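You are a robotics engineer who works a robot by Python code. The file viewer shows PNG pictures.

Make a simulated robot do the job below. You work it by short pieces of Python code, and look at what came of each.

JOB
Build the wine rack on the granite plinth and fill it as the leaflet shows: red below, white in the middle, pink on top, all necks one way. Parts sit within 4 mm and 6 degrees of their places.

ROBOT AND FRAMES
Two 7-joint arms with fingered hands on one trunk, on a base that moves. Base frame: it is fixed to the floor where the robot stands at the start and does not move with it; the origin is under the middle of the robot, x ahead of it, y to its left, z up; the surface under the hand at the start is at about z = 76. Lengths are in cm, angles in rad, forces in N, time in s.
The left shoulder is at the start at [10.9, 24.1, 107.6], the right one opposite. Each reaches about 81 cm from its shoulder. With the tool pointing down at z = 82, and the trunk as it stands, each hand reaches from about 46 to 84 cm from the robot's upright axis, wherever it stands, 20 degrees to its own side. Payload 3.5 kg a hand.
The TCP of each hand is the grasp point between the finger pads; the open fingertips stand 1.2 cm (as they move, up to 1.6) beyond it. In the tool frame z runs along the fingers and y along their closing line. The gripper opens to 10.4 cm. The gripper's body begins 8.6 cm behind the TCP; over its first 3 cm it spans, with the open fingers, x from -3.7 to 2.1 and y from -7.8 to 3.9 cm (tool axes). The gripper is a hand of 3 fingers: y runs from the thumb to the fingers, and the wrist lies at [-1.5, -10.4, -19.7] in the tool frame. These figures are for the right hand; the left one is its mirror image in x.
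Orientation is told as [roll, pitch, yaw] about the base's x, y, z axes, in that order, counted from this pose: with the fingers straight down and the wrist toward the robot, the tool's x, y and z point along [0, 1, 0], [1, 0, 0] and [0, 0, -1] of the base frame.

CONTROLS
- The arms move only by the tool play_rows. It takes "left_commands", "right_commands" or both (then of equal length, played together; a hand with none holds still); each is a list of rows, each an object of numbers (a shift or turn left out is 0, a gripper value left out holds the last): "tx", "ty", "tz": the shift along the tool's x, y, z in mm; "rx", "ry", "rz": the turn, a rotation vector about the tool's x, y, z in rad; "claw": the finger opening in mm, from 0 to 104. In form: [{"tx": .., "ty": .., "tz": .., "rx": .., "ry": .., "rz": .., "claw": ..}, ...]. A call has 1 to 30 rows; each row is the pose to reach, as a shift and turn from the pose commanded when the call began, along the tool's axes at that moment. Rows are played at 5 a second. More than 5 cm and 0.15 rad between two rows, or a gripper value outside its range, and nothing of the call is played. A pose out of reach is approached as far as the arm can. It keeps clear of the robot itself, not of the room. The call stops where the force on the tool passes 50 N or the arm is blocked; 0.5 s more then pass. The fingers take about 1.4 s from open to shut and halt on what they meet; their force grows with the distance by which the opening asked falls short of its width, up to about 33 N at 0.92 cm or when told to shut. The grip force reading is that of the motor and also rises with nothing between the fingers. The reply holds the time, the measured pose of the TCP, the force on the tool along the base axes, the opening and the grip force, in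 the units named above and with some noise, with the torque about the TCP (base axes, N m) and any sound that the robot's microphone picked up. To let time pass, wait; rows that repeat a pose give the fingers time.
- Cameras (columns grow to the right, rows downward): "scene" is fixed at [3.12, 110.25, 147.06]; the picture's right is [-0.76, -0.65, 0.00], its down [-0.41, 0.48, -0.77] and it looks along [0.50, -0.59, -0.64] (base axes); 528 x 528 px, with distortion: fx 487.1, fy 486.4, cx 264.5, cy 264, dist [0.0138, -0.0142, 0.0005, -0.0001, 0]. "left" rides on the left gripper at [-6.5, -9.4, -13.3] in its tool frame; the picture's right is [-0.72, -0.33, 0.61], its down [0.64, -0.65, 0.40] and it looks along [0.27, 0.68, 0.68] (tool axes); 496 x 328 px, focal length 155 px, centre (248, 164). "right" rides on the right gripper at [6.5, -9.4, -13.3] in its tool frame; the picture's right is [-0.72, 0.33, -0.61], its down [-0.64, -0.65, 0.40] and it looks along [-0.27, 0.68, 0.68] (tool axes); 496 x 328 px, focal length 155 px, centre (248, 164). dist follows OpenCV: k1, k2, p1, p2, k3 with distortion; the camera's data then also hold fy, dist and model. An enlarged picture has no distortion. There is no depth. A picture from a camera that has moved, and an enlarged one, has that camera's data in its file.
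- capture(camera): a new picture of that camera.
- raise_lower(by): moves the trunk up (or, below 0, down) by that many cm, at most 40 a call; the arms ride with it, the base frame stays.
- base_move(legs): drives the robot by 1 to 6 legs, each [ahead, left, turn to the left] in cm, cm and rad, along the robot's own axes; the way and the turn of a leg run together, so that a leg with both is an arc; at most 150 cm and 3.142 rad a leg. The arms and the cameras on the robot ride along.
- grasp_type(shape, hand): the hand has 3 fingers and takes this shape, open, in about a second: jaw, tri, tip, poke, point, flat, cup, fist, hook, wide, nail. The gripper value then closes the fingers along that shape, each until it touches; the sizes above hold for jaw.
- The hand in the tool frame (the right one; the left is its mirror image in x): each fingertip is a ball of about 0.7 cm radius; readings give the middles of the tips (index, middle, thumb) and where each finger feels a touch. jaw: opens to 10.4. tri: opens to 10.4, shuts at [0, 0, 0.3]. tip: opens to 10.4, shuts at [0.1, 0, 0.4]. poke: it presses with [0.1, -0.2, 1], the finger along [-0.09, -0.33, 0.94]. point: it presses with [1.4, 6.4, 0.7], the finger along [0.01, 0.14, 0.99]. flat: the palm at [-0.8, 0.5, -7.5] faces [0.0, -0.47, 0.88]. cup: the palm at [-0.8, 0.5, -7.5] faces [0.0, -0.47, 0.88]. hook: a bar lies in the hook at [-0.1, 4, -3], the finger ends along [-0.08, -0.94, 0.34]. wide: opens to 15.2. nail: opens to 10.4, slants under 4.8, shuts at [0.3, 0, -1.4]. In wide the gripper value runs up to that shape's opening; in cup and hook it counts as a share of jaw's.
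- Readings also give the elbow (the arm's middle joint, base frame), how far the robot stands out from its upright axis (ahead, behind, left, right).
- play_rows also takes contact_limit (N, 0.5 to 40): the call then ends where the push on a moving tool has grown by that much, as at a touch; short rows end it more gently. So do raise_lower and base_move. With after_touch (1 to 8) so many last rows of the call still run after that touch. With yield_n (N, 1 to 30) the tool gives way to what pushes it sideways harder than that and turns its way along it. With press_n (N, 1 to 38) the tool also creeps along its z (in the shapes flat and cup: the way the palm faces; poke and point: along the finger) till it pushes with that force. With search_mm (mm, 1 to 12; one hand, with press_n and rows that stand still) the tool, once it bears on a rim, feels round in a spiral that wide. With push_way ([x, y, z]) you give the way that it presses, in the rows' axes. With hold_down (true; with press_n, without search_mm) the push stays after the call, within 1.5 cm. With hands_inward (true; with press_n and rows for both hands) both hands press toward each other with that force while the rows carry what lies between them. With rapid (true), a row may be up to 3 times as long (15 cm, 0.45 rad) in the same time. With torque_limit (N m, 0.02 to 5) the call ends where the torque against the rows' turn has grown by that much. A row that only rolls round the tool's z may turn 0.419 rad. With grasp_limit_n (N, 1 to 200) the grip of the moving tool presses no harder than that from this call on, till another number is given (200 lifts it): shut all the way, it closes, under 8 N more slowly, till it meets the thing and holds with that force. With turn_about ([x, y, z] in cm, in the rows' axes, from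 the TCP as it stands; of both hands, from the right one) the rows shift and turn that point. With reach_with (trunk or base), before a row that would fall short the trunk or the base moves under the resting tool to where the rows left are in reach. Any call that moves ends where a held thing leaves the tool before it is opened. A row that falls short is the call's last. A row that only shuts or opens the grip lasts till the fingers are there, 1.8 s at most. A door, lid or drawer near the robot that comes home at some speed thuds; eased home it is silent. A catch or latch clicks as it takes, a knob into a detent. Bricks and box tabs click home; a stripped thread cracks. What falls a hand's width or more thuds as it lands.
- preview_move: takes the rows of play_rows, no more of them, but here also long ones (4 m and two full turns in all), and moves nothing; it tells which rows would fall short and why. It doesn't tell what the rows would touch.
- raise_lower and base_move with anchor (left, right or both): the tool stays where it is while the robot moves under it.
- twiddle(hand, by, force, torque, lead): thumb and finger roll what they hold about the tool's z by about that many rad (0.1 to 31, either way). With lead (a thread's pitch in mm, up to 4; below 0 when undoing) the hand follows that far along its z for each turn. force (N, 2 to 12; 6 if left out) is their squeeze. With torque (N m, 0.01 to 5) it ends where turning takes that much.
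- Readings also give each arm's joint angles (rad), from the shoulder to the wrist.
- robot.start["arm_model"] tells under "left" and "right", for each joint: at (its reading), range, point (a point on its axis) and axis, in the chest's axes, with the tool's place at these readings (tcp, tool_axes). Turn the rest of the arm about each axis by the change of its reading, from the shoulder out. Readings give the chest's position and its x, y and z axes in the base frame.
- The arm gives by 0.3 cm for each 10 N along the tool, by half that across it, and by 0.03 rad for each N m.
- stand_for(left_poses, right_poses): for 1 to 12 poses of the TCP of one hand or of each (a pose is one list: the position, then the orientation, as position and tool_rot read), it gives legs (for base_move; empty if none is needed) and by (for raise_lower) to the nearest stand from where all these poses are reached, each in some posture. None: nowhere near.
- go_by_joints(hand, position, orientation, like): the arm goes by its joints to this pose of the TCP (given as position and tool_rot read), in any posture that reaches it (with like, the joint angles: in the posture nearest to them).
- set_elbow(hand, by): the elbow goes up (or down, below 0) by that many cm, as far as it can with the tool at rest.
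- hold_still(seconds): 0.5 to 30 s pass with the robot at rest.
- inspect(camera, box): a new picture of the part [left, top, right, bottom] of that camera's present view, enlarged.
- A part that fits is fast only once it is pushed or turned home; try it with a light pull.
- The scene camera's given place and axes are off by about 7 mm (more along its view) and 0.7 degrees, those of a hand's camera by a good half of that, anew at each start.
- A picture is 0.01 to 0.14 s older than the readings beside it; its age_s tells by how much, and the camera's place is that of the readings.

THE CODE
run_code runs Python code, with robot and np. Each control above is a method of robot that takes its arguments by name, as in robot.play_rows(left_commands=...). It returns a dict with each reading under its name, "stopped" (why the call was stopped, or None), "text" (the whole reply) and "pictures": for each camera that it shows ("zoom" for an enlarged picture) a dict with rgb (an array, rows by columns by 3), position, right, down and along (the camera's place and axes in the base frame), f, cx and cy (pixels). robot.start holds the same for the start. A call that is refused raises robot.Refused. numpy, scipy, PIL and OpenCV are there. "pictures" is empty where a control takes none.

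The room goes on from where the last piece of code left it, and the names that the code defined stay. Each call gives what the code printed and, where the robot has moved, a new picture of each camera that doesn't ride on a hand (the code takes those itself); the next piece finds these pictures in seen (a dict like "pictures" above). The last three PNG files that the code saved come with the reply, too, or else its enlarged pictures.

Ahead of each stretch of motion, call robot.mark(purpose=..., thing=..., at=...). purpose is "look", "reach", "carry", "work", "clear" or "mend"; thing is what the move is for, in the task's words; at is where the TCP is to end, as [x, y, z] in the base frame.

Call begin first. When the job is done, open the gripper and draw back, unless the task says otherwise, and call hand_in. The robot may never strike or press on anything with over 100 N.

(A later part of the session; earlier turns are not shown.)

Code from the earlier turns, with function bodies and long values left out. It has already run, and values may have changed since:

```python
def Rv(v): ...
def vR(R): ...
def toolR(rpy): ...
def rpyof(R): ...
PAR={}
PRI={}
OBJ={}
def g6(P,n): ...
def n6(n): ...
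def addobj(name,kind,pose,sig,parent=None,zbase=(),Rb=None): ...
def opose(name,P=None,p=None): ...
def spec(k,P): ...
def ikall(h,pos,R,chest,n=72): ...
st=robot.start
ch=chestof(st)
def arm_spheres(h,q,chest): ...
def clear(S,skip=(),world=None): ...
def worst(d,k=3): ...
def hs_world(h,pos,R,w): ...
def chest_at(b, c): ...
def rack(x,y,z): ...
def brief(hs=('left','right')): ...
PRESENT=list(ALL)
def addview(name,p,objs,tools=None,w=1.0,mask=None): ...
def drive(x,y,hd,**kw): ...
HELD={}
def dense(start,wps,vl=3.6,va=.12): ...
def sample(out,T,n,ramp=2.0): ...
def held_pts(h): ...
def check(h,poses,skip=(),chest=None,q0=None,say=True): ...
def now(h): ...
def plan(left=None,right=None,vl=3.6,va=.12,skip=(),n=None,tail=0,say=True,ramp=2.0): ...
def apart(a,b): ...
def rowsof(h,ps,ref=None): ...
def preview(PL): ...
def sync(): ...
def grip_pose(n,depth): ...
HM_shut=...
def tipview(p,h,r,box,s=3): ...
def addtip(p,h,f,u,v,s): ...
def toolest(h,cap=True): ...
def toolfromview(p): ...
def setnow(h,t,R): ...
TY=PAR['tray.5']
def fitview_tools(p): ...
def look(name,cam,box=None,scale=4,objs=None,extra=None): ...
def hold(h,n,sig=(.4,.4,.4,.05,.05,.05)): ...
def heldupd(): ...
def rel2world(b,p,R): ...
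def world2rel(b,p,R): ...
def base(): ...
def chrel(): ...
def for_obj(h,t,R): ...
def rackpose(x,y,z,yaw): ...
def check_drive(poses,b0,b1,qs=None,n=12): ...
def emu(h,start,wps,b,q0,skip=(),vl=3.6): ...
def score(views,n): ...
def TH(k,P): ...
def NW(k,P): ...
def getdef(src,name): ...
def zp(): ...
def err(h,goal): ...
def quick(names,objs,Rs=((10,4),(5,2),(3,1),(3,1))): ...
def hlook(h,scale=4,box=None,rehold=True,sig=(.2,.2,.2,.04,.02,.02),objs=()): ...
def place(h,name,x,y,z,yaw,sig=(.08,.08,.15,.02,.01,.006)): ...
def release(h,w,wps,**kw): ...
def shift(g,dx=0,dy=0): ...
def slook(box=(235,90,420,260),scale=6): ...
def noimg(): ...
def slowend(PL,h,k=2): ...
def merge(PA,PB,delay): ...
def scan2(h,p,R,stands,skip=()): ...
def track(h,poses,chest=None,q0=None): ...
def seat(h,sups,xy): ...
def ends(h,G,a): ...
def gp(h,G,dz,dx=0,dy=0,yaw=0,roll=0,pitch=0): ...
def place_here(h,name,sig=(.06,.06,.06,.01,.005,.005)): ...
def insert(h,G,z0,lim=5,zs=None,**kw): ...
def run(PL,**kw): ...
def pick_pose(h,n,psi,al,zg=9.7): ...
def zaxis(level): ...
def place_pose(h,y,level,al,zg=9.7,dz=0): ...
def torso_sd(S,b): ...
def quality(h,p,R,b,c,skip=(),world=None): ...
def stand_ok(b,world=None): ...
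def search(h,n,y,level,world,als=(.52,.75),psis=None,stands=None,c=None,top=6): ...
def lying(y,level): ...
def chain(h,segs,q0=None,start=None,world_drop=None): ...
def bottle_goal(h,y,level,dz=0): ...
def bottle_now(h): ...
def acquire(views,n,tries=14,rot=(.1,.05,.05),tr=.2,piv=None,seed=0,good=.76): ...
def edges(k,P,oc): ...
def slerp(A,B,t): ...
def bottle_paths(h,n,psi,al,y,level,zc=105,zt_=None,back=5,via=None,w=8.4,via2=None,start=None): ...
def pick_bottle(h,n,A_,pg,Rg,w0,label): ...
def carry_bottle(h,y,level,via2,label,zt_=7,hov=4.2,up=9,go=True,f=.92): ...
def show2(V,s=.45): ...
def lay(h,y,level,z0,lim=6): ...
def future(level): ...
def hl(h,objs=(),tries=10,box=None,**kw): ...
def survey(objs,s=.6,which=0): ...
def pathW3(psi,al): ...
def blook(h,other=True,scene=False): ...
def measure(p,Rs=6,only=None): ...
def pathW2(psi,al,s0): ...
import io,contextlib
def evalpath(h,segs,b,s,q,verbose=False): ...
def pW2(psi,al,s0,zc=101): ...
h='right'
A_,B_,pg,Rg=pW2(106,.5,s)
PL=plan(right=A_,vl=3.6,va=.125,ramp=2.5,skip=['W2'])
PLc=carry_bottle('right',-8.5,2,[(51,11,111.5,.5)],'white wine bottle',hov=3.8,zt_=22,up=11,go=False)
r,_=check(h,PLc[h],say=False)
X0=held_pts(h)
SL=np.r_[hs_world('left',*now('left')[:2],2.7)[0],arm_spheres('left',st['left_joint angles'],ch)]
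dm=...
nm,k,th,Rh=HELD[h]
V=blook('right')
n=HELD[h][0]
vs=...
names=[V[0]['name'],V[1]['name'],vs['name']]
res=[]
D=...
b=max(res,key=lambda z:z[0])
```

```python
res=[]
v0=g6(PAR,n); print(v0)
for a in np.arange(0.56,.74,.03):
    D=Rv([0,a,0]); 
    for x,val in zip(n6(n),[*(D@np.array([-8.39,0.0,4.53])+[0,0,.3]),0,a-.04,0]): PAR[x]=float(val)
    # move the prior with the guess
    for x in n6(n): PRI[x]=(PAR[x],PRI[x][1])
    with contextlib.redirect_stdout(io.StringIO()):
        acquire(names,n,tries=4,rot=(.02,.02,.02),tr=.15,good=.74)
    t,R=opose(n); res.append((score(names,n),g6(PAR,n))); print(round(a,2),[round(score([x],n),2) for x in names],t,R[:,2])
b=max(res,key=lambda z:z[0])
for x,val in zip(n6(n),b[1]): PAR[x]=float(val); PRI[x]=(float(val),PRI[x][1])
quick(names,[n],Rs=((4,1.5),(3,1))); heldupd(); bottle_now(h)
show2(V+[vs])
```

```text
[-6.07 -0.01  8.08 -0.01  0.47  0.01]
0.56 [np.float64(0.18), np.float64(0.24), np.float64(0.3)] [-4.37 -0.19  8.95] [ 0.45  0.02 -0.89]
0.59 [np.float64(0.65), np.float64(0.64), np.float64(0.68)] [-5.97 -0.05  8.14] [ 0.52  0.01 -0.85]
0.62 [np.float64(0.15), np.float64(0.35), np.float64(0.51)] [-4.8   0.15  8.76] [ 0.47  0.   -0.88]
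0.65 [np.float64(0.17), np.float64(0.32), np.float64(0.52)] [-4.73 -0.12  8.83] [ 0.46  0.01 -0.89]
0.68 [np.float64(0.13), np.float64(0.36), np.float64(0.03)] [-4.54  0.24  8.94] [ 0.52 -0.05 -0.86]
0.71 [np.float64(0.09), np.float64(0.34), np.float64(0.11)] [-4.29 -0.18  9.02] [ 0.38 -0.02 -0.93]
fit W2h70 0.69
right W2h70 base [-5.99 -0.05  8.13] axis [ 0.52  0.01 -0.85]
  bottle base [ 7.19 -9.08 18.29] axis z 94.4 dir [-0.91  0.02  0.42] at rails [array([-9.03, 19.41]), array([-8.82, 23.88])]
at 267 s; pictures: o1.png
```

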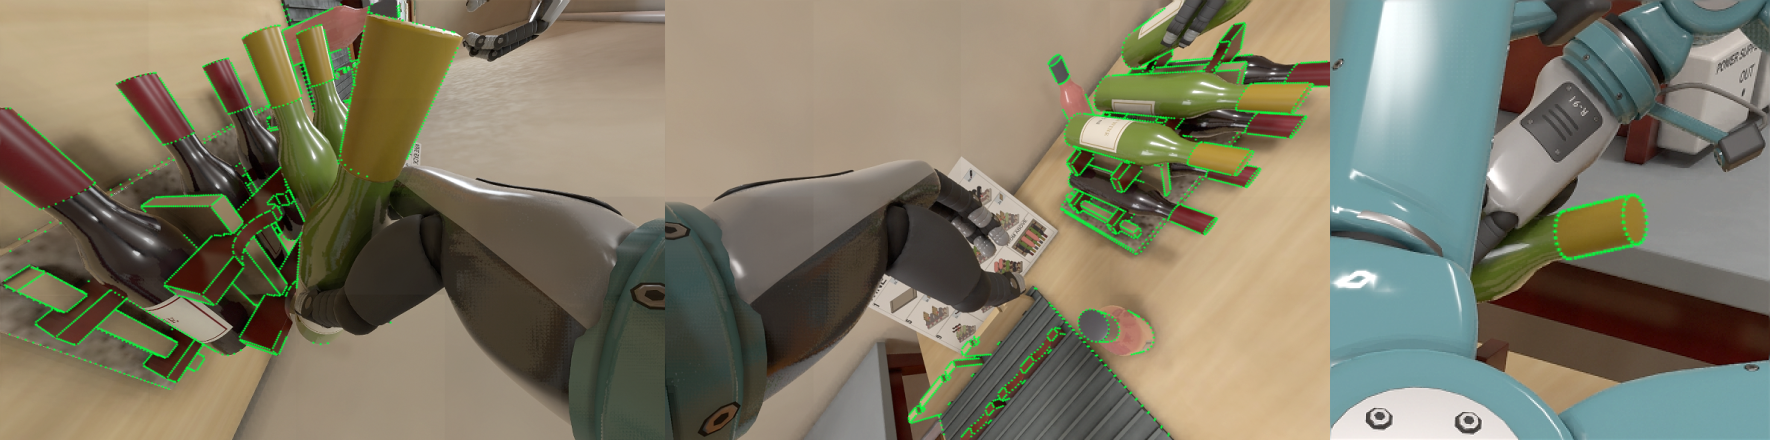

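```python
nm,k,th,Rh=HELD[h]; H1=HELD[h]
pv=np.array([-.2,0,.3])
def unswung(d):
    D=Rv([0,-d,0]); return (nm,k,pv+D@(th-pv),D@Rh)
for d in (0,.15,.3,.435,.55):
    HELD[h]=unswung(d); g=bottle_goal(h,-8.5,2,0.1); print('pivot',d,g[0],rpyof(g[1]))
    check(h,[(g[0],g[1],4.6),(g[0],g[1],6.6)])
HELD[h]=H1
print(spec('M',PAR), opose('MF')[0], zaxis(2))
```

```text
pivot 0 [64.    1.9  93.07] [-1.02  0.    1.64]
right 2 rows | fingers MF -0.2@0 B6 -0.1@0 UR 2.6@0 | hand B6 3.6@0 MF 5.4@0 UR 5.7@0 | held MB -1.4@0 MF -1.3@0 UR 0.4@0 | arm MF 13.9@0 B4 14.7@0 UR 15.2@0
   unreachable [] min margin 0.98 end q [ 0.95  0.68 -0.98  1.53  1.36 -0.5  -1.6 ] elbow [ 24.6  -23.82 105.11]
pivot 0.15 [64.    1.9  93.13] [-0.87  0.    1.64]
right 2 rows | fingers MF -0.0@0 B6 0.0@0 UR 2.7@0 | hand B6 3.9@0 MF 5.8@0 UR 6.6@0 | held MB -1.4@0 MF -1.3@0 UR 0.4@0 | arm MF 14.3@0 UR 16.1@0 B6 16.7@0
   unreachable [] min margin 1.04 end q [ 1.04  0.65 -1.    1.48  1.41 -0.65 -1.52] elbow [ 26.22 -23.18 106.43]
pivot 0.3 [64.01  1.91 93.18] [-0.72  0.    1.64]
right 2 rows | fingers MF 0.1@0 B6 0.2@0 UR 2.7@0 | hand B6 4.4@0 MF 6.3@0 UR 7.6@0 | held MB -1.4@0 MF -1.3@0 UR 0.4@0 | arm MF 14.7@0 UR 16.9@0 B6 17.5@0
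   unreachable [] min margin 1.00 end q [ 1.11  0.6  -1.    1.38  1.47 -0.82 -1.48] elbow [ 27.93 -21.99 107.58]
pivot 0.435 [64.02  1.91 93.23] [-0.59  0.    1.64]
right 2 rows | fingers MF 0.2@0 B6 0.4@0 UR 2.7@0 | hand B6 4.9@0 MF 6.7@0 UR 8.3@0 | held MB -1.4@0 MF -1.3@0 UR 0.4@0 | arm MF 15.1@0 UR 17.7@0 B6 17.9@0
   unreachable [] min margin 0.95 end q [ 1.19  0.55 -1.02  1.26  1.54 -0.94 -1.46] elbow [ 29.62 -20.66 108.98]
pivot 0.55 [64.04  1.91 93.26] [-0.47 -0.    1.64]
right 2 rows | fingers MF 0.3@0 B6 0.5@0 UR 2.8@0 | hand B6 5.3@0 MF 7.1@0 UR 8.8@0 | held MB -1.4@0 MF -1.3@0 UR 0.4@0 | arm MF 15.5@0 B6 18.3@0 UR 18.4@0
   unreachable [] min margin 0.89 end q [ 1.24  0.49 -1.01  1.13  1.57 -1.07 -1.46] elbow [ 31.04 -18.96 109.9 ]
(np.float64(28.41597375077963), np.float64(4.136416885416757), [np.float64(-4.250778924266518), np.float64(4.250778924266518)], [np.float64(-8.501557848533036), np.float64(8.501557848533036)], [np.float64(-8.501557848533036), 0, np.float64(8.501557848533036)]) [61.49 10.25 88.28] 93.85192509330257
at 267 s; pictures: none, as the robot has not moved
```

```python
a=now(h); HELD[h]=unswung(.14); G2=lambda z:bottle_goal(h,-8.5,2,z); ps=[]
z0=a[0][2]-G2(0)[0][2]; print(z0)
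zs=[z0-.2,z0-.6,z0-1.1,z0-1.7,2.4,1.9,1.4,1.0,.6,.3,.1,-.1,-.3]; fs=[.8,.55,.3,.1,0,0,0,0,0,0,0,0,0]
g=G2(z0)
for z,f in zip(zs,fs):
    p_,R_=G2(z); ps.append((p_+(a[0]-g[0])*[1,1,0]*f+np.array([.1,0,0])*min(1,max(z,0)),R_@Rv(vR(R_.T@a[1])*f),0))
H2=HELD[h]; HELD[h]=H1
tp,Rp=opose('plinth')
for p_,R_,_ in ps[:7]:
    b=Rp.T@(p_+R_@th-tp); ax=Rp.T@R_@Rh[:,2]; q=b+ax*(5.5-b[0])/ax[0]; print(np.round(p_,2),'rear gap %.2f'%(q[2]-2.88/abs(ax[0])-(zaxis(2)-PAR['zt']-2.88)),'y %.2f'%q[1])
res,_=check(h,[(p_,R_,4.6) for p_,R_,_ in ps]); preview({h:ps})
```

```text
4.821396415674116
[64.52  1.63 97.64] rear gap 1.44 y -8.94
[64.39  1.72 97.24] rear gap 1.70 y -8.81
[64.26  1.8  96.74] rear gap 1.84 y -8.67
[64.15  1.87 96.14] rear gap 1.75 y -8.56
[64.1   1.9  95.42] rear gap 1.27 y -8.51
[64.1   1.9  94.92] rear gap 0.77 y -8.51
[64.1   1.9  94.42] rear gap 0.27 y -8.51
right 13 rows | fingers MF -0.3@12 B6 -0.1@12 UR 2.5@12 | hand B6 3.7@12 MF 5.5@12 UR 6.2@12 | held MB -2.8@12 MF -1.3@12 UR -1.0@12 | arm MF 14.0@12 UR 15.7@12 B4 16.3@12
   unreachable [] min margin 0.99 end q [ 1.02  0.65 -0.98  1.47  1.4  -0.65 -1.54] elbow [ 26.   -23.05 105.99]
   preview: ['every row is in reach']
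at 267 s; pictures: scene
```

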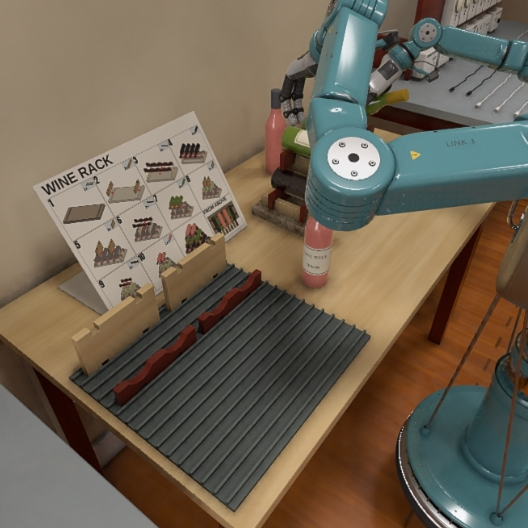

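```python
robot.mark(purpose='carry',thing='white wine bottle',at=G2(0)[0].tolist())
r=run({h:ps},contact_limit=6); brief([h])
D=Rv([0,-.11,0]); v=g6(PAR,nm); tt=pv+D@(th-pv); RR=D@Rh
addobj('W2h99','B',[*tt,0,0,0],(.5,.5,.5,.1,.1,.1),parent=h,Rb=RR); PRESENT[PRESENT.index(nm)]='W2h99'; HELD[h]=('W2h99','B',tt,RR); sync()
V=blook('right'); show2(V); print(st['right_fingertips'],st.get('right_touch'))
```

```text
STOPPED stopped in row 13 (right hand): the force on the tool changed by as much as was asked; the commanded pose now 
t 270.6 stopped stopped in row 13 (right hand): the force on the tool changed by as much as was asked; the commanded pose now lies on the row's line, as far along as the tool got base [0.67, 19.09, -0.057] chest [5.39, 18.49, 121.02] pitch 0.124
right [63.87, 1.87, 93.03] [-0.889, -0.008, 1.643] F [0.2, 0.2, -1.9] M [0.09, -0.03, -0.02] w 4.18 32.8 q [ 1.02  0.66 -1.    1.49  1.41 -0.62 -1.53] elb [25.91, -23.62, 106.73]
['Rv95', 'Lv96'] W2h71 score [0.58, 0.83] base [-7.02 -0.12  7.26] axis [ 0.63  0.   -0.78]
  bottle base [ 7.15 -8.48 17.88] axis z 93.99 dir [-1. -0.  0.] at rails [array([-8.49, 17.89]), array([-8.53, 17.9 ])]
[[0.73, 2.84, 0.36], [-1.16, 3.4, 0.42], [0.1, -3.18, 0.34]] [[0.67, 2.6, 0.23], [-1.14, 2.92, 0.35], [0.03, -2.74, 0.16]]
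at 271 s; pictures: scene, o1.png
```

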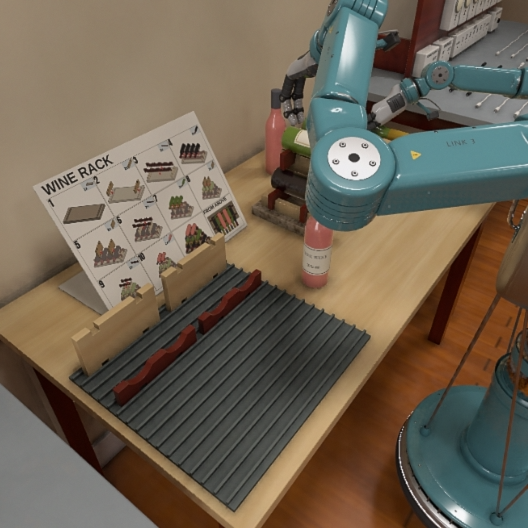

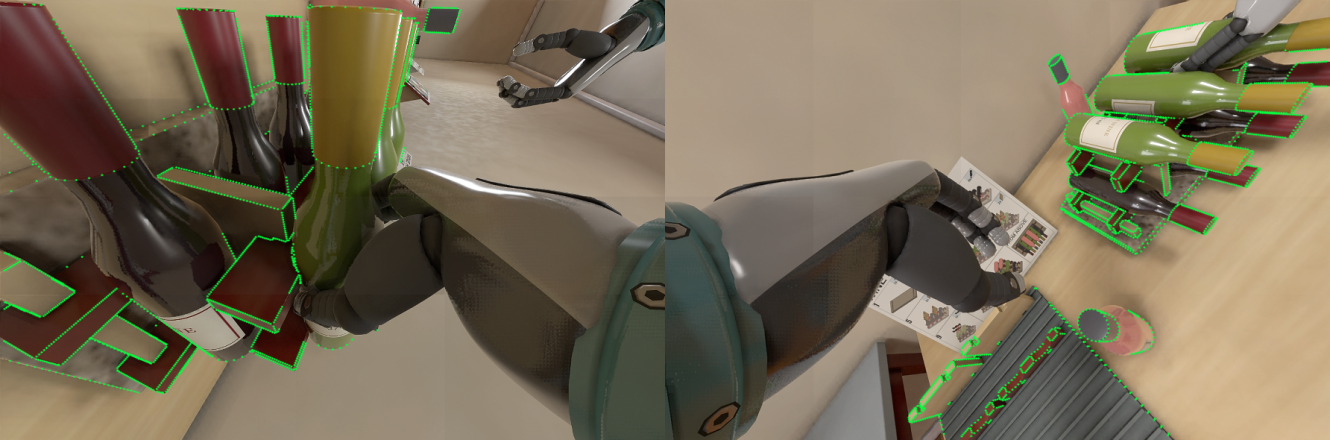

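```python
place_here('right','B7',sig=(.3,.2,.2,.02,.02,.02)); HM=HM_shut
bT=(-1,67,0)
GP={'left':grip_pose('U2',1.4),'right':grip_pose('U4',1.4)}; print(GP['left'][0],GP['right'][0],rpyof(GP['left'][1]))
b0=base(); pre={}
for hh_ in GP:
    pr,Rr=world2rel(bT,GP[hh_][0]*[1,1,0]+[-2,0,108],GP[hh_][1]); pre[hh_]=rel2world(b0,pr,Rr); print(hh_,pr,pre[hh_][0])
t0,R0_=now('right')[:2]
WR=[(t0+[-.8,-.15,7],R0_,6.6,5),(pre['right'][0],pre['right'][1],2.7)]
WL=[(pre['left'][0],pre['left'][1],2.7)]
PA=release('right',6.6,WR,vl=3.6,va=.125,ramp=2.5,skip=['B7'])
PB=plan(left=WL,n=len(PA['right'])-2)
PL=merge(PA,PB,2); preview(PL)
qe={hh_:track(hh_,PL[hh_])[-1][0] for hh_ in PL}
check_drive({hh_:PL[hh_][-1] for hh_ in PL},b0,bT,qs=qe)
for hh_,n_ in (('left','U2'),('right','U4')):
    s=(*rel2world(bT,*world2rel(b0,*PL[hh_][-1][:2])),2.7)
    e,q=emu(hh_,s,[(GP[hh_][0]+[0,0,5],GP[hh_][1],2.7,3),(*GP[hh_],2.7)],bT,qe[hh_],skip=[n_])
print([round(x[2],2) for x in PL['right']])
```

```text
placed B7 [ 7.15 -8.48 17.88]
[62.13 80.63 85.22] [63.44 60.68 85.22] [0.   0.   0.07]
left [ 61.13  13.63 108.  ] [ 62.48  29.22 108.  ]
right [ 62.44  -6.32 108.  ] [ 62.65   9.22 108.  ]
right 18 rows | fingers B6 0.2@0 MF 0.8@0 UR 3.7@0 | hand B7 1.9@0 B6 4.6@0 MF 6.9@0 | arm B7 11.1@0 MF 15.2@0 UR 16.9@0
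   unreachable [] min margin 0.30 end q [ 1.38  0.13 -0.79  1.37  0.54 -1.7   0.69] elbow [ 35.18  -9.23 113.26]
   hands apart 19.9
left 17 rows | fingers P2 9.8@1 B5 13.0@16 MF 15.3@16 | hand P2 18.3@0 B5 20.4@16 MF 23.2@16 | arm P2 16.6@16 B5 28.6@16 MF 31.8@16
   unreachable [] min margin 0.40 end q [ 1.58  0.48 -1.17  1.55  0.89 -1.58  0.99] elbow [ 37.16  52.55 118.64]
   hands apart 23.1
   merged 19 rows; apart 2.6@18
   preview: ['every row is in reach']
  drive right P2:9.7 B5:9.9 B6:10.0 ends at [ 61.44  60.68 108.  ]
  drive left P2:12.9 B5:13.0 MF:15.3 ends at [ 60.13  80.63 108.  ]
left 8 rows | fingers tray 6.6@7 S1 6.9@7 leaflet 7.4@7 | hand U2 5.5@7 leaflet 11.0@7 U4 12.1@7 | arm U2 15.9@7 table3 18.4@7 S1 19.1@7
   unreachable [] min margin 0.45 end q [ 1.23  0.42 -1.34  1.31  0.59 -1.13  1.08] elbow [ 31.63 100.75 108.4 ]
right 8 rows | fingers tray 6.6@7 S2 6.9@7 leaflet 7.1@7 | hand U4 5.5@7 leaflet 10.6@7 P2 12.0@7 | arm P2 3.0@7 U4 16.0@7 S2 19.0@7
   unreachable [] min margin 0.33 end q [ 1.06  0.13 -0.95  1.11  0.36 -1.17  0.73] elbow [ 30.99  41.38 104.11]
[6.6, np.float64(6.6), np.float64(6.58), np.float64(6.36), np.float64(6.09), np.float64(5.83), np.float64(5.57), np.float64(5.3), np.float64(5.04), np.float64(4.77), np.float64(4.51), np.float64(4.25), np.float64(3.98), np.float64(3.72), np.float64(3.45), np.float64(3.19), np.float64(2.93), np.float64(2.76), np.float64(2.7)]
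at 271 s; pictures: scene
```

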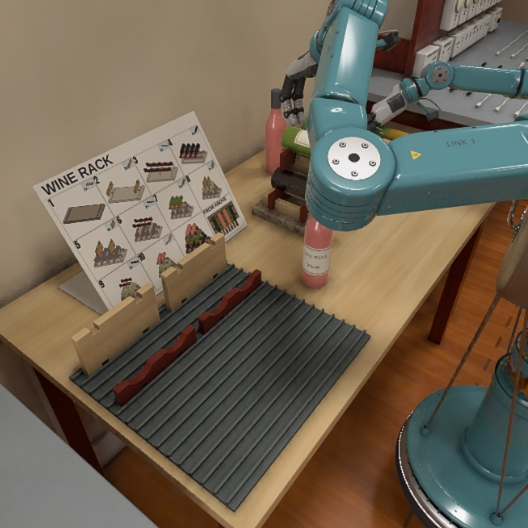

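```python
for bT_ in [(-1,67,0),(4,67,0),(8,67,0),(4,72,0),(8,72,0),(4,76,0),(8,76,0),(4,76,-.15),(8,76,-.15),(4,80,-.2)]:
    c=chest_at(bT_,chrel()); out=[]
    for hh_,n_ in (('left','U2'),('right','U4')):
        Q,E,mg=ikall(hh_,*GP[hh_],c,360)
        ok=(mg>.2)&(Q[:,5]<0)
        if not ok.any(): out.append('none'); continue
        cl=[clear(arm_spheres(hh_,q,c)).get('P2',99) for q in Q[ok]]
        s=(GP[hh_][0]*[1,1,0]+[-2,0,108],GP[hh_][1],2.7)
        d=dense(s,[(*GP[hh_],2.7)],3.6); ps=sample(*d,9); qs=track(hh_,[s]+ps,c,qe[hh_]); q=qs[-1]
        out.append('%s elbow z %.0f..%.0f P2 %.1f..%.1f | tracked z %.0f P2 %.1f mg %.2f'%(hh_,E[ok][:,2].min(),E[ok][:,2].max(),min(cl),max(cl),q[1][2],clear(arm_spheres(hh_,q[0],c)).get('P2',99),min(x[2] for x in qs)))
    print(bT_,*out,sep='\n    ')
```

```text
(-1, 67, 0)
    left elbow z 98..122 P2 34.4..34.4 | tracked z 108 P2 34.4 mg 0.43
    right elbow z 100..121 P2 2.7..9.7 | tracked z 104 P2 2.9 mg 0.31
(4, 67, 0)
    left elbow z 95..123 P2 34.4..34.4 | tracked z 108 P2 34.4 mg 0.34
    right elbow z 97..123 P2 -0.0..9.9 | tracked z 103 P2 0.0 mg 0.18
(8, 67, 0)
    left elbow z 93..124 P2 34.4..34.4 | tracked z 109 P2 34.4 mg 0.27
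    right elbow z 95..124 P2 -1.7..10.2 | tracked z 104 P2 -1.2 mg 0.09
(4, 72, 0)
    left elbow z 96..123 P2 34.4..34.4 | tracked z 108 P2 34.4 mg 0.31
    right elbow z 96..123 P2 0.7..10.0 | tracked z 103 P2 0.8 mg 0.19
(8, 72, 0)
    left elbow z 94..124 P2 34.4..34.4 | tracked z 109 P2 34.4 mg 0.24
    right elbow z 94..124 P2 -0.9..10.0 | tracked z 103 P2 -0.8 mg 0.10
(4, 76, 0)
    left elbow z 97..123 P2 34.4..34.4 | tracked z 109 P2 34.4 mg 0.29
    right elbow z 95..123 P2 1.6..11.0 | tracked z 102 P2 1.9 mg 0.20
(8, 76, 0)
    left elbow z 95..124 P2 34.4..34.4 | tracked z 109 P2 34.4 mg 0.22
    right elbow z 94..123 P2 0.0..11.1 | tracked z 103 P2 0.0 mg 0.14
(4, 76, -0.15)
    left elbow z 95..123 P2 34.4..34.4 | tracked z 109 P2 34.4 mg 0.23
    right elbow z 98..122 P2 3.1..10.2 | tracked z 103 P2 3.7 mg 0.28
(8, 76, -0.15)
    left elbow z 93..124 P2 34.4..34.4 | tracked z 110 P2 34.4 mg 0.16
    right elbow z 95..123 P2 1.3..10.2 | tracked z 103 P2 1.5 mg 0.20
(4, 80, -0.2)
    left elbow z 95..123 P2 34.4..34.4 | tracked z 110 P2 34.4 mg 0.20
    right elbow z 98..122 P2 4.6..11.0 | tracked z 103 P2 5.5 mg 0.33
at 271 s; pictures: none, as the robot has not moved
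```

```python
print({k:v for k,v in st.items() if 'out' in k or 'stand' in k})
for bT_ in [(-2,72,-.15),(-3,74,-.2),(-2,70,-.25),(-3,76,-.25),(-1,72,-.3),(-2,76,-.35)]:
    c=chest_at(bT_,chrel()); out=[]
    for hh_,n_ in (('left','U2'),('right','U4')):
        s=(GP[hh_][0]*[1,1,0]+[-2,0,108],GP[hh_][1],2.7)
        pr=rel2world(b0,*world2rel(bT_,s[0],s[1])); st0=(*now(hh_)[:2],2.7)
        d=dense(st0,[(*pr,2.7)],3.6); q1=track(hh_,sample(*d,16))
        d=dense(s,[(*GP[hh_],2.7)],3.6); ps=sample(*d,9); qs=track(hh_,[s]+ps,c,q1[-1][0]); q=qs[-1]
        out.append('%s tracked z %.0f P2 %.1f mg %.2f q %s'%(hh_,q[1][2],clear(arm_spheres(hh_,q[0],c)).get('P2',99),min(x[2] for x in qs+q1),q[0]) if all(qs) and all(q1) else 'none')
    print(bT_,'leg %.1f'%np.hypot(28-bT_[0],82-bT_[1]),*out,sep='\n    ')
```

```text
{"right joints allow a turn about the tool's z of": [1.396, -3.665], 'stands out': [65.6, 24.0, 55.7, 48.4]}
(-2, 72, -0.15)
    leg 31.6
    left tracked z 109 P2 34.4 mg 0.36 q [ 1.22  0.52 -1.35  1.4   0.57 -1.2   1.22]
    right tracked z 106 P2 7.0 mg 0.35 q [ 1.12 -0.06 -0.87  0.81  0.39 -1.02  0.49]
(-3, 74, -0.2)
    leg 32.0
    left tracked z 109 P2 34.4 mg 0.36 q [ 1.22  0.53 -1.35  1.38  0.57 -1.21  1.24]
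    right tracked z 109 P2 8.6 mg 0.26 q [ 1.23 -0.14 -0.93  0.56  0.51 -0.89  0.4 ]
(-2, 70, -0.25)
    leg 32.3
    left tracked z 110 P2 34.4 mg 0.35 q [ 1.2   0.74 -1.37  1.56  0.59 -1.19  1.29]
    none
(-3, 76, -0.25)
    leg 31.6
    left tracked z 110 P2 34.4 mg 0.35 q [ 1.26  0.56 -1.41  1.41  0.59 -1.22  1.32]
    right tracked z 112 P2 10.4 mg 0.14 q [ 1.32 -0.26 -0.98  0.27  0.67 -0.76  0.25]
(-1, 72, -0.3)
    leg 30.7
    left tracked z 110 P2 34.4 mg 0.33 q [ 1.21  0.79 -1.42  1.64  0.58 -1.23  1.39]
    right tracked z 112 P2 9.4 mg 0.06 q [ 1.32 -0.34 -1.19  0.32  0.74 -0.77  0.4 ]
(-2, 76, -0.35)
    leg 30.6
    left tracked z 111 P2 34.4 mg 0.30 q [ 1.24  0.74 -1.44  1.59  0.58 -1.26  1.43]
    none
at 271 s; pictures: none, as the robot has not moved
```

```python
bT=(-1.5,71,-.13); b0=base(); pre={}
for hh_,dy in (('left',1.),('right',-.5)):
    pre[hh_]=rel2world(b0,*world2rel(bT,GP[hh_][0]*[1,1,0]+[-2,dy,107],GP[hh_][1]))
t0,R0_=now('right')[:2]
WR=[(t0+[-.8,-.15,5],R0_,6.6,2),(t0+[-1.2,0,9],slerp(R0_,pre['right'][1],.06),6.4,3),(pre['right'][0],pre['right'][1],2.7)]
WL=[(pre['left'][0],pre['left'][1],2.7)]
PA=release('right',6.6,WR,vl=3.6,va=.125,ramp=2.5)
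PB=plan(left=WL,n=len(PA['right'])-2)
PL=merge(PA,PB,2); preview(PL)
print([round(check('right',[x],say=False)[0]['fingers']['B7'][0],1) for x in PL['right'][:8]])
qe={hh_:track(hh_,PL[hh_])[-1][0] for hh_ in PL}
check_drive({hh_:PL[hh_][-1] for hh_ in PL},b0,bT,qs=qe)
for hh_,n_ in (('left','U2'),('right','U4')):
    s=(*rel2world(bT,*world2rel(b0,*PL[hh_][-1][:2])),2.7)
    e,q=emu(hh_,s,[(GP[hh_][0]+[0,0,5],GP[hh_][1],2.7,3),(*GP[hh_],2.7)],bT,qe[hh_],skip=[n_])
```

```text
right 18 rows | fingers B6 0.2@0 B7 0.3@0 MF 0.7@0 | hand B7 1.9@0 B6 4.6@0 MF 6.9@0 | arm B7 11.0@0 MF 15.2@0 UR 16.9@0
   unreachable [] min margin 0.43 end q [ 1.4   0.05 -0.82  1.22  0.57 -1.58  0.58] elbow [ 35.57  -6.73 114.01]
   hands apart 18.5
left 17 rows | fingers P2 9.5@3 B5 15.9@16 MF 16.4@16 | hand P2 17.9@10 B5 22.2@16 MF 23.7@16 | arm P2 17.3@16 B5 29.3@16 MF 32.0@16
   unreachable [] min margin 0.37 end q [ 1.55  0.61 -1.17  1.67  0.88 -1.62  1.09] elbow [ 35.58  56.1  118.13]
   hands apart 27.3
   merged 19 rows; apart 4.1@18
   preview: ['every row is in reach']
[0.2, 0.3, 0.9, 3.2, 4.7, 4.7, 4.8, 5.0]
  drive right B5:8.9 B6:9.1 P2:12.3 ends at [ 61.44  60.18 107.  ]
  drive left P2:11.8 B5:15.9 MF:16.4 ends at [ 60.13  81.63 107.  ]
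left 8 rows | fingers tray 6.6@7 S1 6.9@7 leaflet 7.4@7 | hand U2 5.5@7 leaflet 11.0@7 U4 12.1@7 | arm U2 15.9@7 table3 18.6@7 S1 19.1@7
   unreachable [] min margin 0.41 end q [ 1.23  0.52 -1.38  1.42  0.58 -1.19  1.22] elbow [ 34.58 103.3  108.93]
right 8 rows | fingers tray 6.6@7 S2 6.9@7 leaflet 7.1@7 | hand U4 5.5@7 leaflet 10.6@7 P2 12.0@7 | arm P2 5.9@7 U4 16.0@7 S2 19.1@7
   unreachable [] min margin 0.39 end q [ 1.12 -0.01 -0.94  0.89  0.41 -1.05  0.57] elbow [ 28.37  45.45 105.78]
at 271 s; pictures: scene
```

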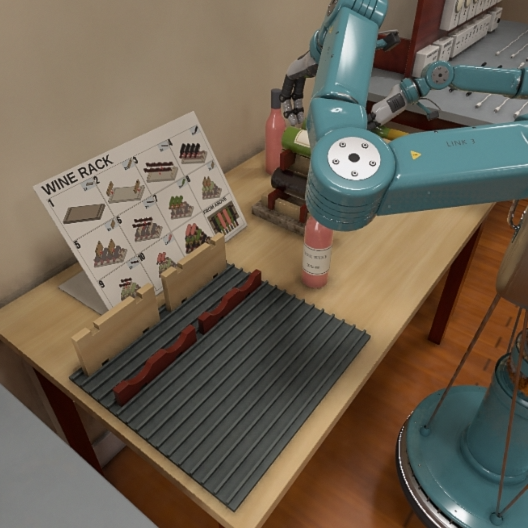

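```python
robot.mark(purpose='clear',thing='white wine bottle',at=PL['right'][-1][0].tolist())
run(PL); brief()
V=survey(['B5','B6','B7'],which=1)
tp,Rp=opose('plinth')
for n_ in ['B5','B6','B7']:
    t,R=opose(n_); print(n_,Rp.T@(t-tp),Rp.T@R[:,2])
```

```text
t 276.8 stopped None base [0.67, 19.09, -0.057] chest [5.38, 18.49, 121.02] pitch 0.124
left [61.42, 34.4, 106.82] [0.006, -0.003, 0.133] F [-0.2, 0.0, 0.4] M [0.02, -0.01, -0.02] w 2.62 0.0 q [ 1.5   0.6  -1.11  1.67  0.84 -1.65  1.06] elb [35.77, 56.03, 116.87]
right [64.29, 12.89, 106.87] [-0.005, 0.007, 0.138] F [0.3, -0.4, 0.0] M [0.02, 0.01, -0.02] w 2.57 0.0 q [ 1.41  0.05 -0.83  1.21  0.58 -1.57  0.58] elb [35.52, -6.74, 114.22]
fit B5 0.59 B6 0.60 B7 0.55
B5 [ 7.36  8.51 17.79] [ 0. 16. 12.] sd [ 0.1  0.2  0.3 20.   2.6  1.1]
B6 [ 7.21  0.01 17.83] [ 0. -3.  2.] sd [ 0.1  0.3  0.5 20.   9.   3.3]
B7 [ 7.16 -8.42 17.83] [-0.  4.  4.] sd [ 0.9  1.1  1.3 20.  15.1 11. ]
B5 [ 7.36  8.51 17.79] [-1.   -0.    0.01]
B6 [ 7.21  0.01 17.83] [-1.   -0.01 -0.01]
B7 [ 7.16 -8.42 17.83] [-1.   -0.01  0.01]
at 277 s; pictures: scene, o1.png
```

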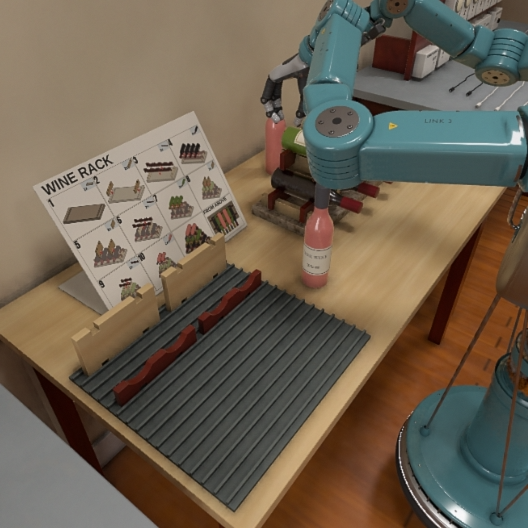

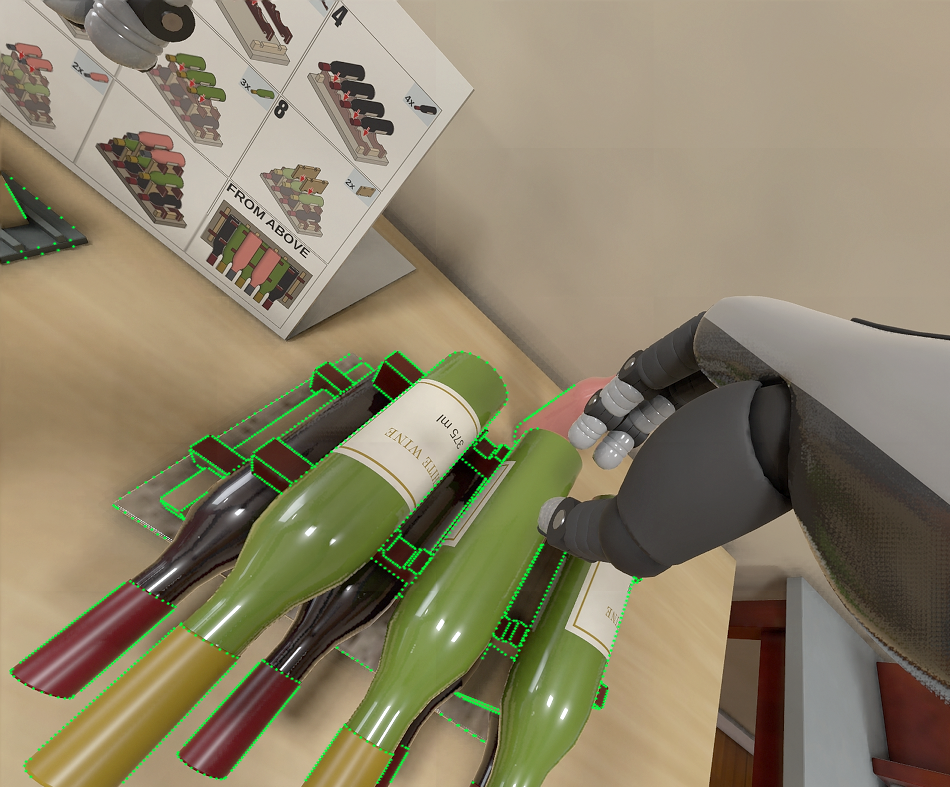

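```python
robot.mark(purpose='reach',thing='uprights',at=GP['left'][0].tolist())
drive(*bT); brief()
pl=hl('left',objs=['U2','S1']); pr=hl('right',objs=['U4','S2'])
for n_ in ['U2','U4','S1','S2']: print(n_,opose(n_)[0],rpyof(opose(n_)[1]) if 0 else opose(n_)[1][:,0],opose(n_)[1][:,2])
show2([pl,pr])
```

```text
t 280.1 stopped None base [-1.09, 68.58, -0.135] chest [3.08, 68.51, 121.2] pitch 0.123
left [60.12, 80.21, 106.79] [0.003, -0.002, 0.062] F [0.4, 0.1, 0.4] M [0.0, 0.02, -0.04] w 2.62 0.0 q [ 1.5   0.6  -1.11  1.67  0.84 -1.65  1.06] elb [36.03, 103.52, 117.07]
right [61.46, 58.63, 106.88] [-0.005, 0.005, 0.062] F [0.5, -0.1, 0.7] M [0.02, -0.02, -0.02] w 2.57 0.0 q [ 1.41  0.05 -0.83  1.21  0.58 -1.57  0.58] elb [31.28, 41.35, 114.08]
  view corr [-0.3 -0.  -1.2 -2.2  1.4 -0.1]
  view corr [ 0.4 -0.8 -0.5 -0.8 -1.  -0.7]
U2 [62.13 80.65 76.89] [-0.06  1.    0.  ] [0. 0. 1.]
U4 [63.44 60.7  76.89] [-0.07  1.    0.  ] [0. 0. 1.]
S1 [52.75 80.05 76.89] [-0.07  1.    0.  ] [0. 0. 1.]
S2 [54.06 60.08 76.89] [-0.06  1.    0.  ] [0. 0. 1.]
at 280 s; pictures: scene, o1.png
```

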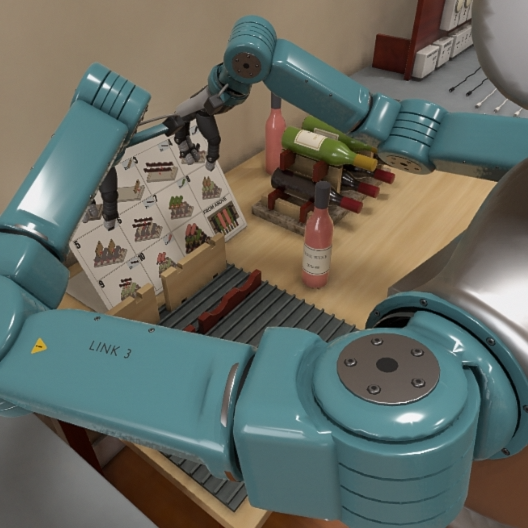

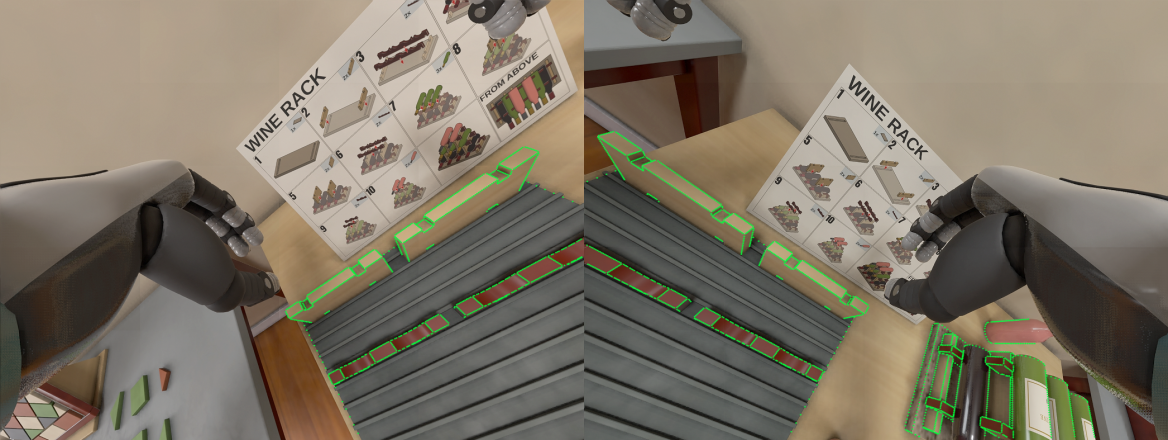

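```python
GP={'left':grip_pose('U2',1.4),'right':grip_pose('U4',1.4)}
PL=plan(left=[(GP['left'][0]+[0,0,5],GP['left'][1],2.7,3),(*GP['left'],2.7)],right=[(GP['right'][0]+[0,0,5],GP['right'][1],2.7,3),(*GP['right'],2.7)],vl=3.2,ramp=2.5,tail=1,skip=['U2','U4'])
preview(PL)
print(spec('S',PAR), spec('U',PAR))
```

```text
left 10 rows | fingers tray 6.6@8 S1 6.9@8 leaflet 7.4@8 | hand U2 5.5@8 leaflet 11.1@8 U4 12.2@8 | arm U2 16.0@8 table3 17.8@8 S1 19.1@8
   unreachable [] min margin 0.37 end q [ 1.15  0.55 -1.25  1.43  0.54 -1.2   1.14] elbow [ 33.3  102.49 107.63]
right 10 rows | fingers tray 6.6@8 S2 6.9@8 leaflet 7.1@8 | hand U4 5.5@8 leaflet 10.6@8 P2 12.0@8 | arm P2 5.8@8 U4 16.0@8 S2 19.1@8
   unreachable [] min margin 0.35 end q [ 1.15 -0.05 -1.01  0.83  0.44 -1.02  0.62] elbow [ 28.76  44.85 106.86]
   hands apart 2.6
   preview: ['every row is in reach']
(np.float64(17.917280078441873), np.float64(4.136416885416757), [], [np.float64(-4.250778924266518), np.float64(4.250778924266518)], [np.float64(-4.250778924266518), np.float64(4.250778924266518)]) (np.float64(16.950655756519126), np.float64(9.729262568403758), [np.float64(-4.801443901347112), np.float64(4.801443901347112)], [np.float64(-4.801443901347112), np.float64(4.801443901347112)], [])
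at 280 s; pictures: scene
```

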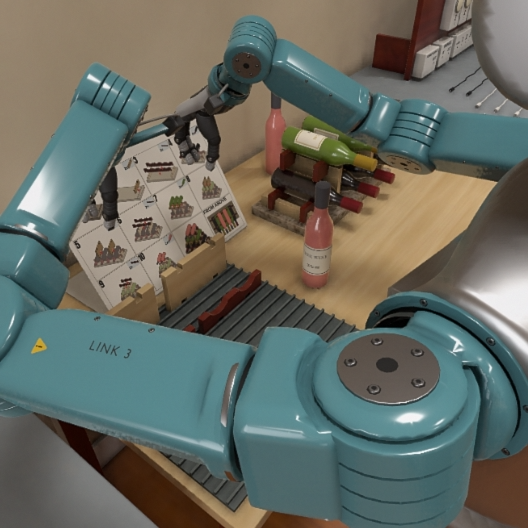

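```python
for hh_ in PL: PL[hh_]+=[(*GP[hh_],0.)]
robot.mark(purpose='reach',thing='uprights',at=GP['left'][0].tolist())
run(PL,grasp_limit_n=16); brief()
for hh_,n_ in (('left','U2'),('right','U4')):
    setnow(hh_,*toolest(hh_)); hold(hh_,n_); print(st[hh_+'_fingertips'],st.get(hh_+'_touch'))
heldupd()
pl=hl('left'); pr=hl('right'); show2([pl,pr])
```

```text
t 283.6 stopped None base [-1.09, 68.62, -0.135] chest [3.08, 68.5, 121.22] pitch 0.123
left [62.18, 80.75, 85.24] [-0.001, -0.003, 0.066] F [-0.2, 0.1, 0.3] M [0.02, 0.03, -0.02] w 1.16 16.3 q [ 1.15  0.56 -1.25  1.44  0.53 -1.2   1.14] elb [33.28, 102.69, 107.62]
right [63.5, 60.58, 85.12] [0.0, -0.001, 0.063] F [-0.3, 1.0, -0.3] M [0.02, -0.03, -0.06] w 0.86 15.7 q [ 1.18 -0.04 -1.07  0.83  0.48 -1.01  0.65] elb [28.92, 44.61, 107.05]
[[-0.52, 1.17, 0.44], [1.07, 1.26, 0.31], [0.05, -1.22, 0.26]] [[-0.62, 0.82, 0.35], [1.09, 0.75, 0.31], [-0.09, -0.65, 0.33]]
[[0.57, 1.0, 0.43], [-1.19, 1.16, 0.41], [0.0, -1.35, 0.3]] [[0.62, 0.73, 0.49], [-1.08, 0.55, 0.39], [0.05, -0.93, 0.34]]
left U2h72 t [-0.12 -0.18  8.33] long [ 1.     0.001 -0.001] up [-0.001  0.003 -1.   ] sd [0 0 0 0 0 0]
right U4h73 t [ 0.21 -0.1   8.28] long [ 1.    -0.003 -0.   ] up [-0.     0.001 -1.   ] sd [0 0 0 0 0 0]
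Lv102 U2h74 score 0.72 t [-0.09 -0.11  8.29] x [ 1.     0.003 -0.003] z [-0.003  0.015 -1.   ]
  view corr [ 0.6 -0.2 -0.7 -5.1 -2.4 -3.3]
Rv103 U4h75 score 0.70 t [0.11 0.03 8.2 ] x [ 1.    -0.002  0.001] z [ 0.001 -0.026 -1.   ]
  view corr [-1.3  0.3 -0.8 -0.1 -2.3  0.4]
at 284 s; pictures: scene, o1.png
```

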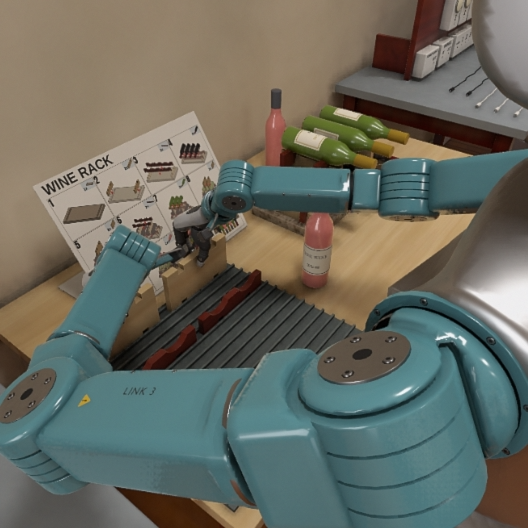

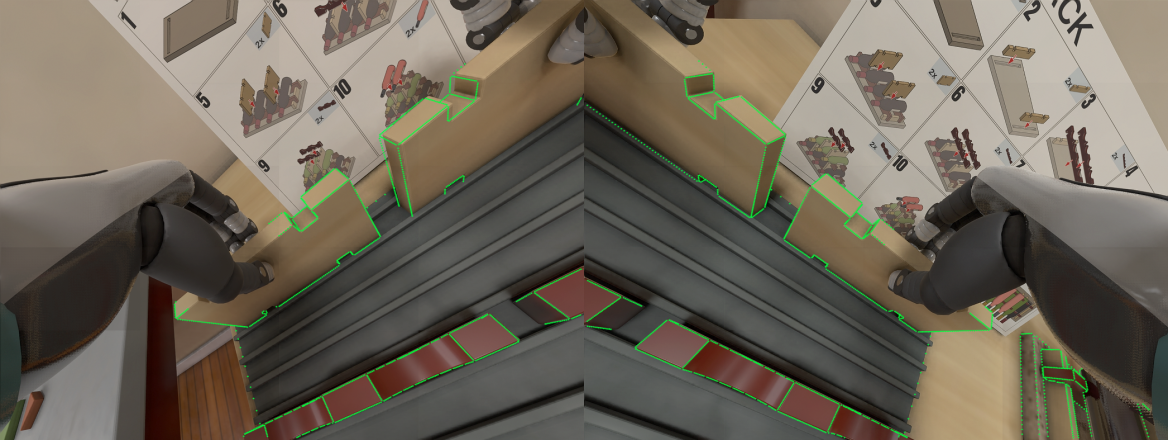

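```python
bP=(12,10.5,0); b0=base()
RL=toolR([0,0,TY-np.pi/2]); RR_=toolR([0,0,TY+np.pi/2])
car={'left':(rack(0,4.25,113),RL),'right':(rack(0,-12.5,113),RR_)}
WP={}
for hh_ in car:
    p_,R_=rel2world(b0,*world2rel(bP,*car[hh_])); t0,R0_=now(hh_)[:2]; print(hh_,p_)
    WP[hh_]=[(t0+[0,0,7],R0_,0,3),(t0+[-1.5,0,19],slerp(R0_,R_,.12),0,6),(p_,R_,0)]
PL=plan(**WP,vl=3.4,va=.115,ramp=2.5); preview(PL)
qe={hh_:track(hh_,PL[hh_])[-1][0] for hh_ in PL}
check_drive({hh_:PL[hh_][-1] for hh_ in PL},b0,bP,qs=qe,n=24)
zs_=opose('MF')[0][2]+spec('M',PAR)[1]-2*PAR['nd']+8.3; print('seat TCP z',zs_)
for hh_,y_ in (('left',4.25),('right',-4.25)):
    s=(*car[hh_],0); e,q=emu(hh_,s,[(rack(0,y_,110),s[1],0,4),(rack(0,y_,zs_+3),s[1],0)],bP,qe[hh_])
```

```text
left [ 52.97  65.65 113.  ]
right [ 51.79  48.94 113.  ]
left 21 rows | fingers tray 7.7@0 S1 8.1@0 leaflet 8.4@0 | hand leaflet 11.5@0 S1 14.5@0 tray 15.7@0 | held tray 0.5@0 table 1.7@0 leaflet 6.0@0 | arm table3 18.4@0 S1 20.1@0 S2 23.2@0
   unreachable [] min margin 0.46 end q [ 1.61  0.29 -0.97  1.2   1.66 -1.55 -0.6 ] elbow [ 38.34  94.44 120.16]
right 21 rows | fingers tray 7.5@0 S2 7.9@0 leaflet 8.1@0 | hand leaflet 11.0@0 P2 12.1@0 S2 14.3@0 | held tray 0.4@0 table 1.7@0 leaflet 6.0@0 | arm P2 5.7@0 S2 20.0@0 S1 23.1@0
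   unreachable [] min margin 0.26 end q [ 1.58  0.4  -0.84  1.11  1.69 -1.74 -0.88] elbow [ 29.06  30.96 119.5 ]
   hands apart 2.9
   preview: ['every row is in reach']
  drive left P2:5.3 B5:7.8 B6:8.7 ends at [ 65.97  14.83 113.  ]
  drive right P2:4.5 B7:7.9 B5:7.9 ends at [ 67.05  -1.88 113.  ]
seat TCP z 98.29667425277145
left 5 rows | fingers B5 4.0@4 B6 4.0@4 MB 8.3@4 | hand B6 11.7@4 B5 12.3@4 B7 14.8@4 | held B5 0.5@4 MF 0.6@4 MB 0.6@4 | arm P2 7.8@4 B5 19.7@4 MF 21.8@4
   unreachable [] min margin 0.47 end q [ 1.39  0.36 -1.03  1.31  1.57 -1.38 -0.67] elbow [ 46.3   42.87 113.52]
right 7 rows | fingers B7 3.9@6 B6 4.0@6 MB 8.3@6 | hand B6 11.6@6 B7 12.3@6 B5 14.8@6 | held B6 0.6@6 B7 0.6@6 MB 0.7@6 | arm B7 19.1@6 MF 21.3@6 B6 23.2@6
   unreachable [] min margin 0.30 end q [ 1.4   0.29 -1.    1.17  1.6  -1.46 -0.86] elbow [ 46.87 -19.9  113.77]
at 284 s; pictures: scene
```

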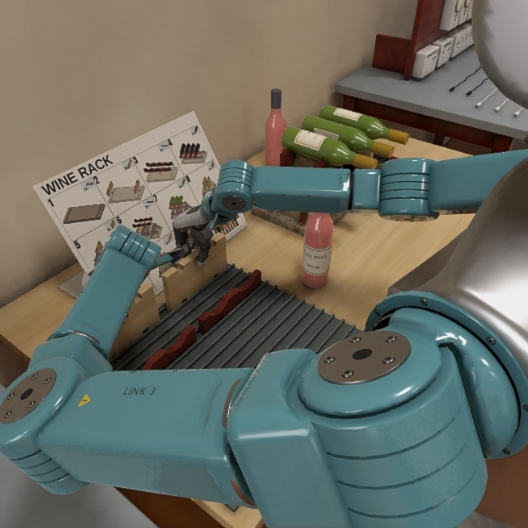

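```python
robot.mark(purpose='carry',thing='uprights',at=rack(0,4.25,zs_).tolist())
run(PL); brief()
assert not st['stopped']
drive(*bP); brief()
pl=hl('left',objs=['MF','MB']); pr=hl('right',objs=['MF','MB']); show2([pl,pr])
```

```text
t 288.3 stopped None base [-1.09, 68.62, -0.135] chest [3.08, 68.46, 121.2] pitch 0.123
left [52.84, 65.45, 112.84] [0.002, 0.0, -1.647] F [0.8, -0.8, -1.5] M [-0.02, 0.01, 0.0] w 1.17 15.8 q [ 1.61  0.28 -0.97  1.21  1.66 -1.55 -0.6 ] elb [38.34, 94.37, 120.06]
right [51.82, 49.02, 113.07] [0.004, 0.0, 1.501] F [-0.8, 0.5, -1.0] M [0.01, -0.01, 0.01] w 0.83 16.4 q [ 1.53  0.35 -0.71  1.11  1.58 -1.82 -0.88] elb [29.36, 32.41, 118.14]
t 291.9 stopped None base [12.52, 11.9, 0.005] chest [16.88, 12.14, 121.22] pitch 0.123
left [66.47, 15.86, 112.88] [0.002, 0.001, -1.509] F [-0.1, 0.2, -0.8] M [0.02, -0.03, -0.01] w 1.17 16.0 q [ 1.61  0.28 -0.98  1.21  1.66 -1.54 -0.6 ] elb [48.27, 42.93, 120.02]
right [67.87, -0.46, 113.08] [0.003, 0.001, 1.636] F [0.0, -0.6, -1.4] M [-0.01, -0.03, 0.0] w 0.82 15.8 q [ 1.53  0.35 -0.71  1.11  1.58 -1.82 -0.87] elb [47.84, -20.2, 118.32]
Lv104 U2h76 score 0.84 t [-0.17 -0.14  8.29] x [1.    0.004 0.001] z [ 0.001  0.014 -1.   ]
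  view corr [ 0.4  0.4 -0.2 -0.2  1.  -2.3]
Rv105 U4h77 score 0.82 t [-0.23 -0.32  8.24] x [0.997 0.07  0.045] z [ 0.043  0.026 -0.999]
  view corr [-0.1  0.1 -0.8 -0.4 -0.1  1.5]
at 292 s; pictures: scene, o1.png
```

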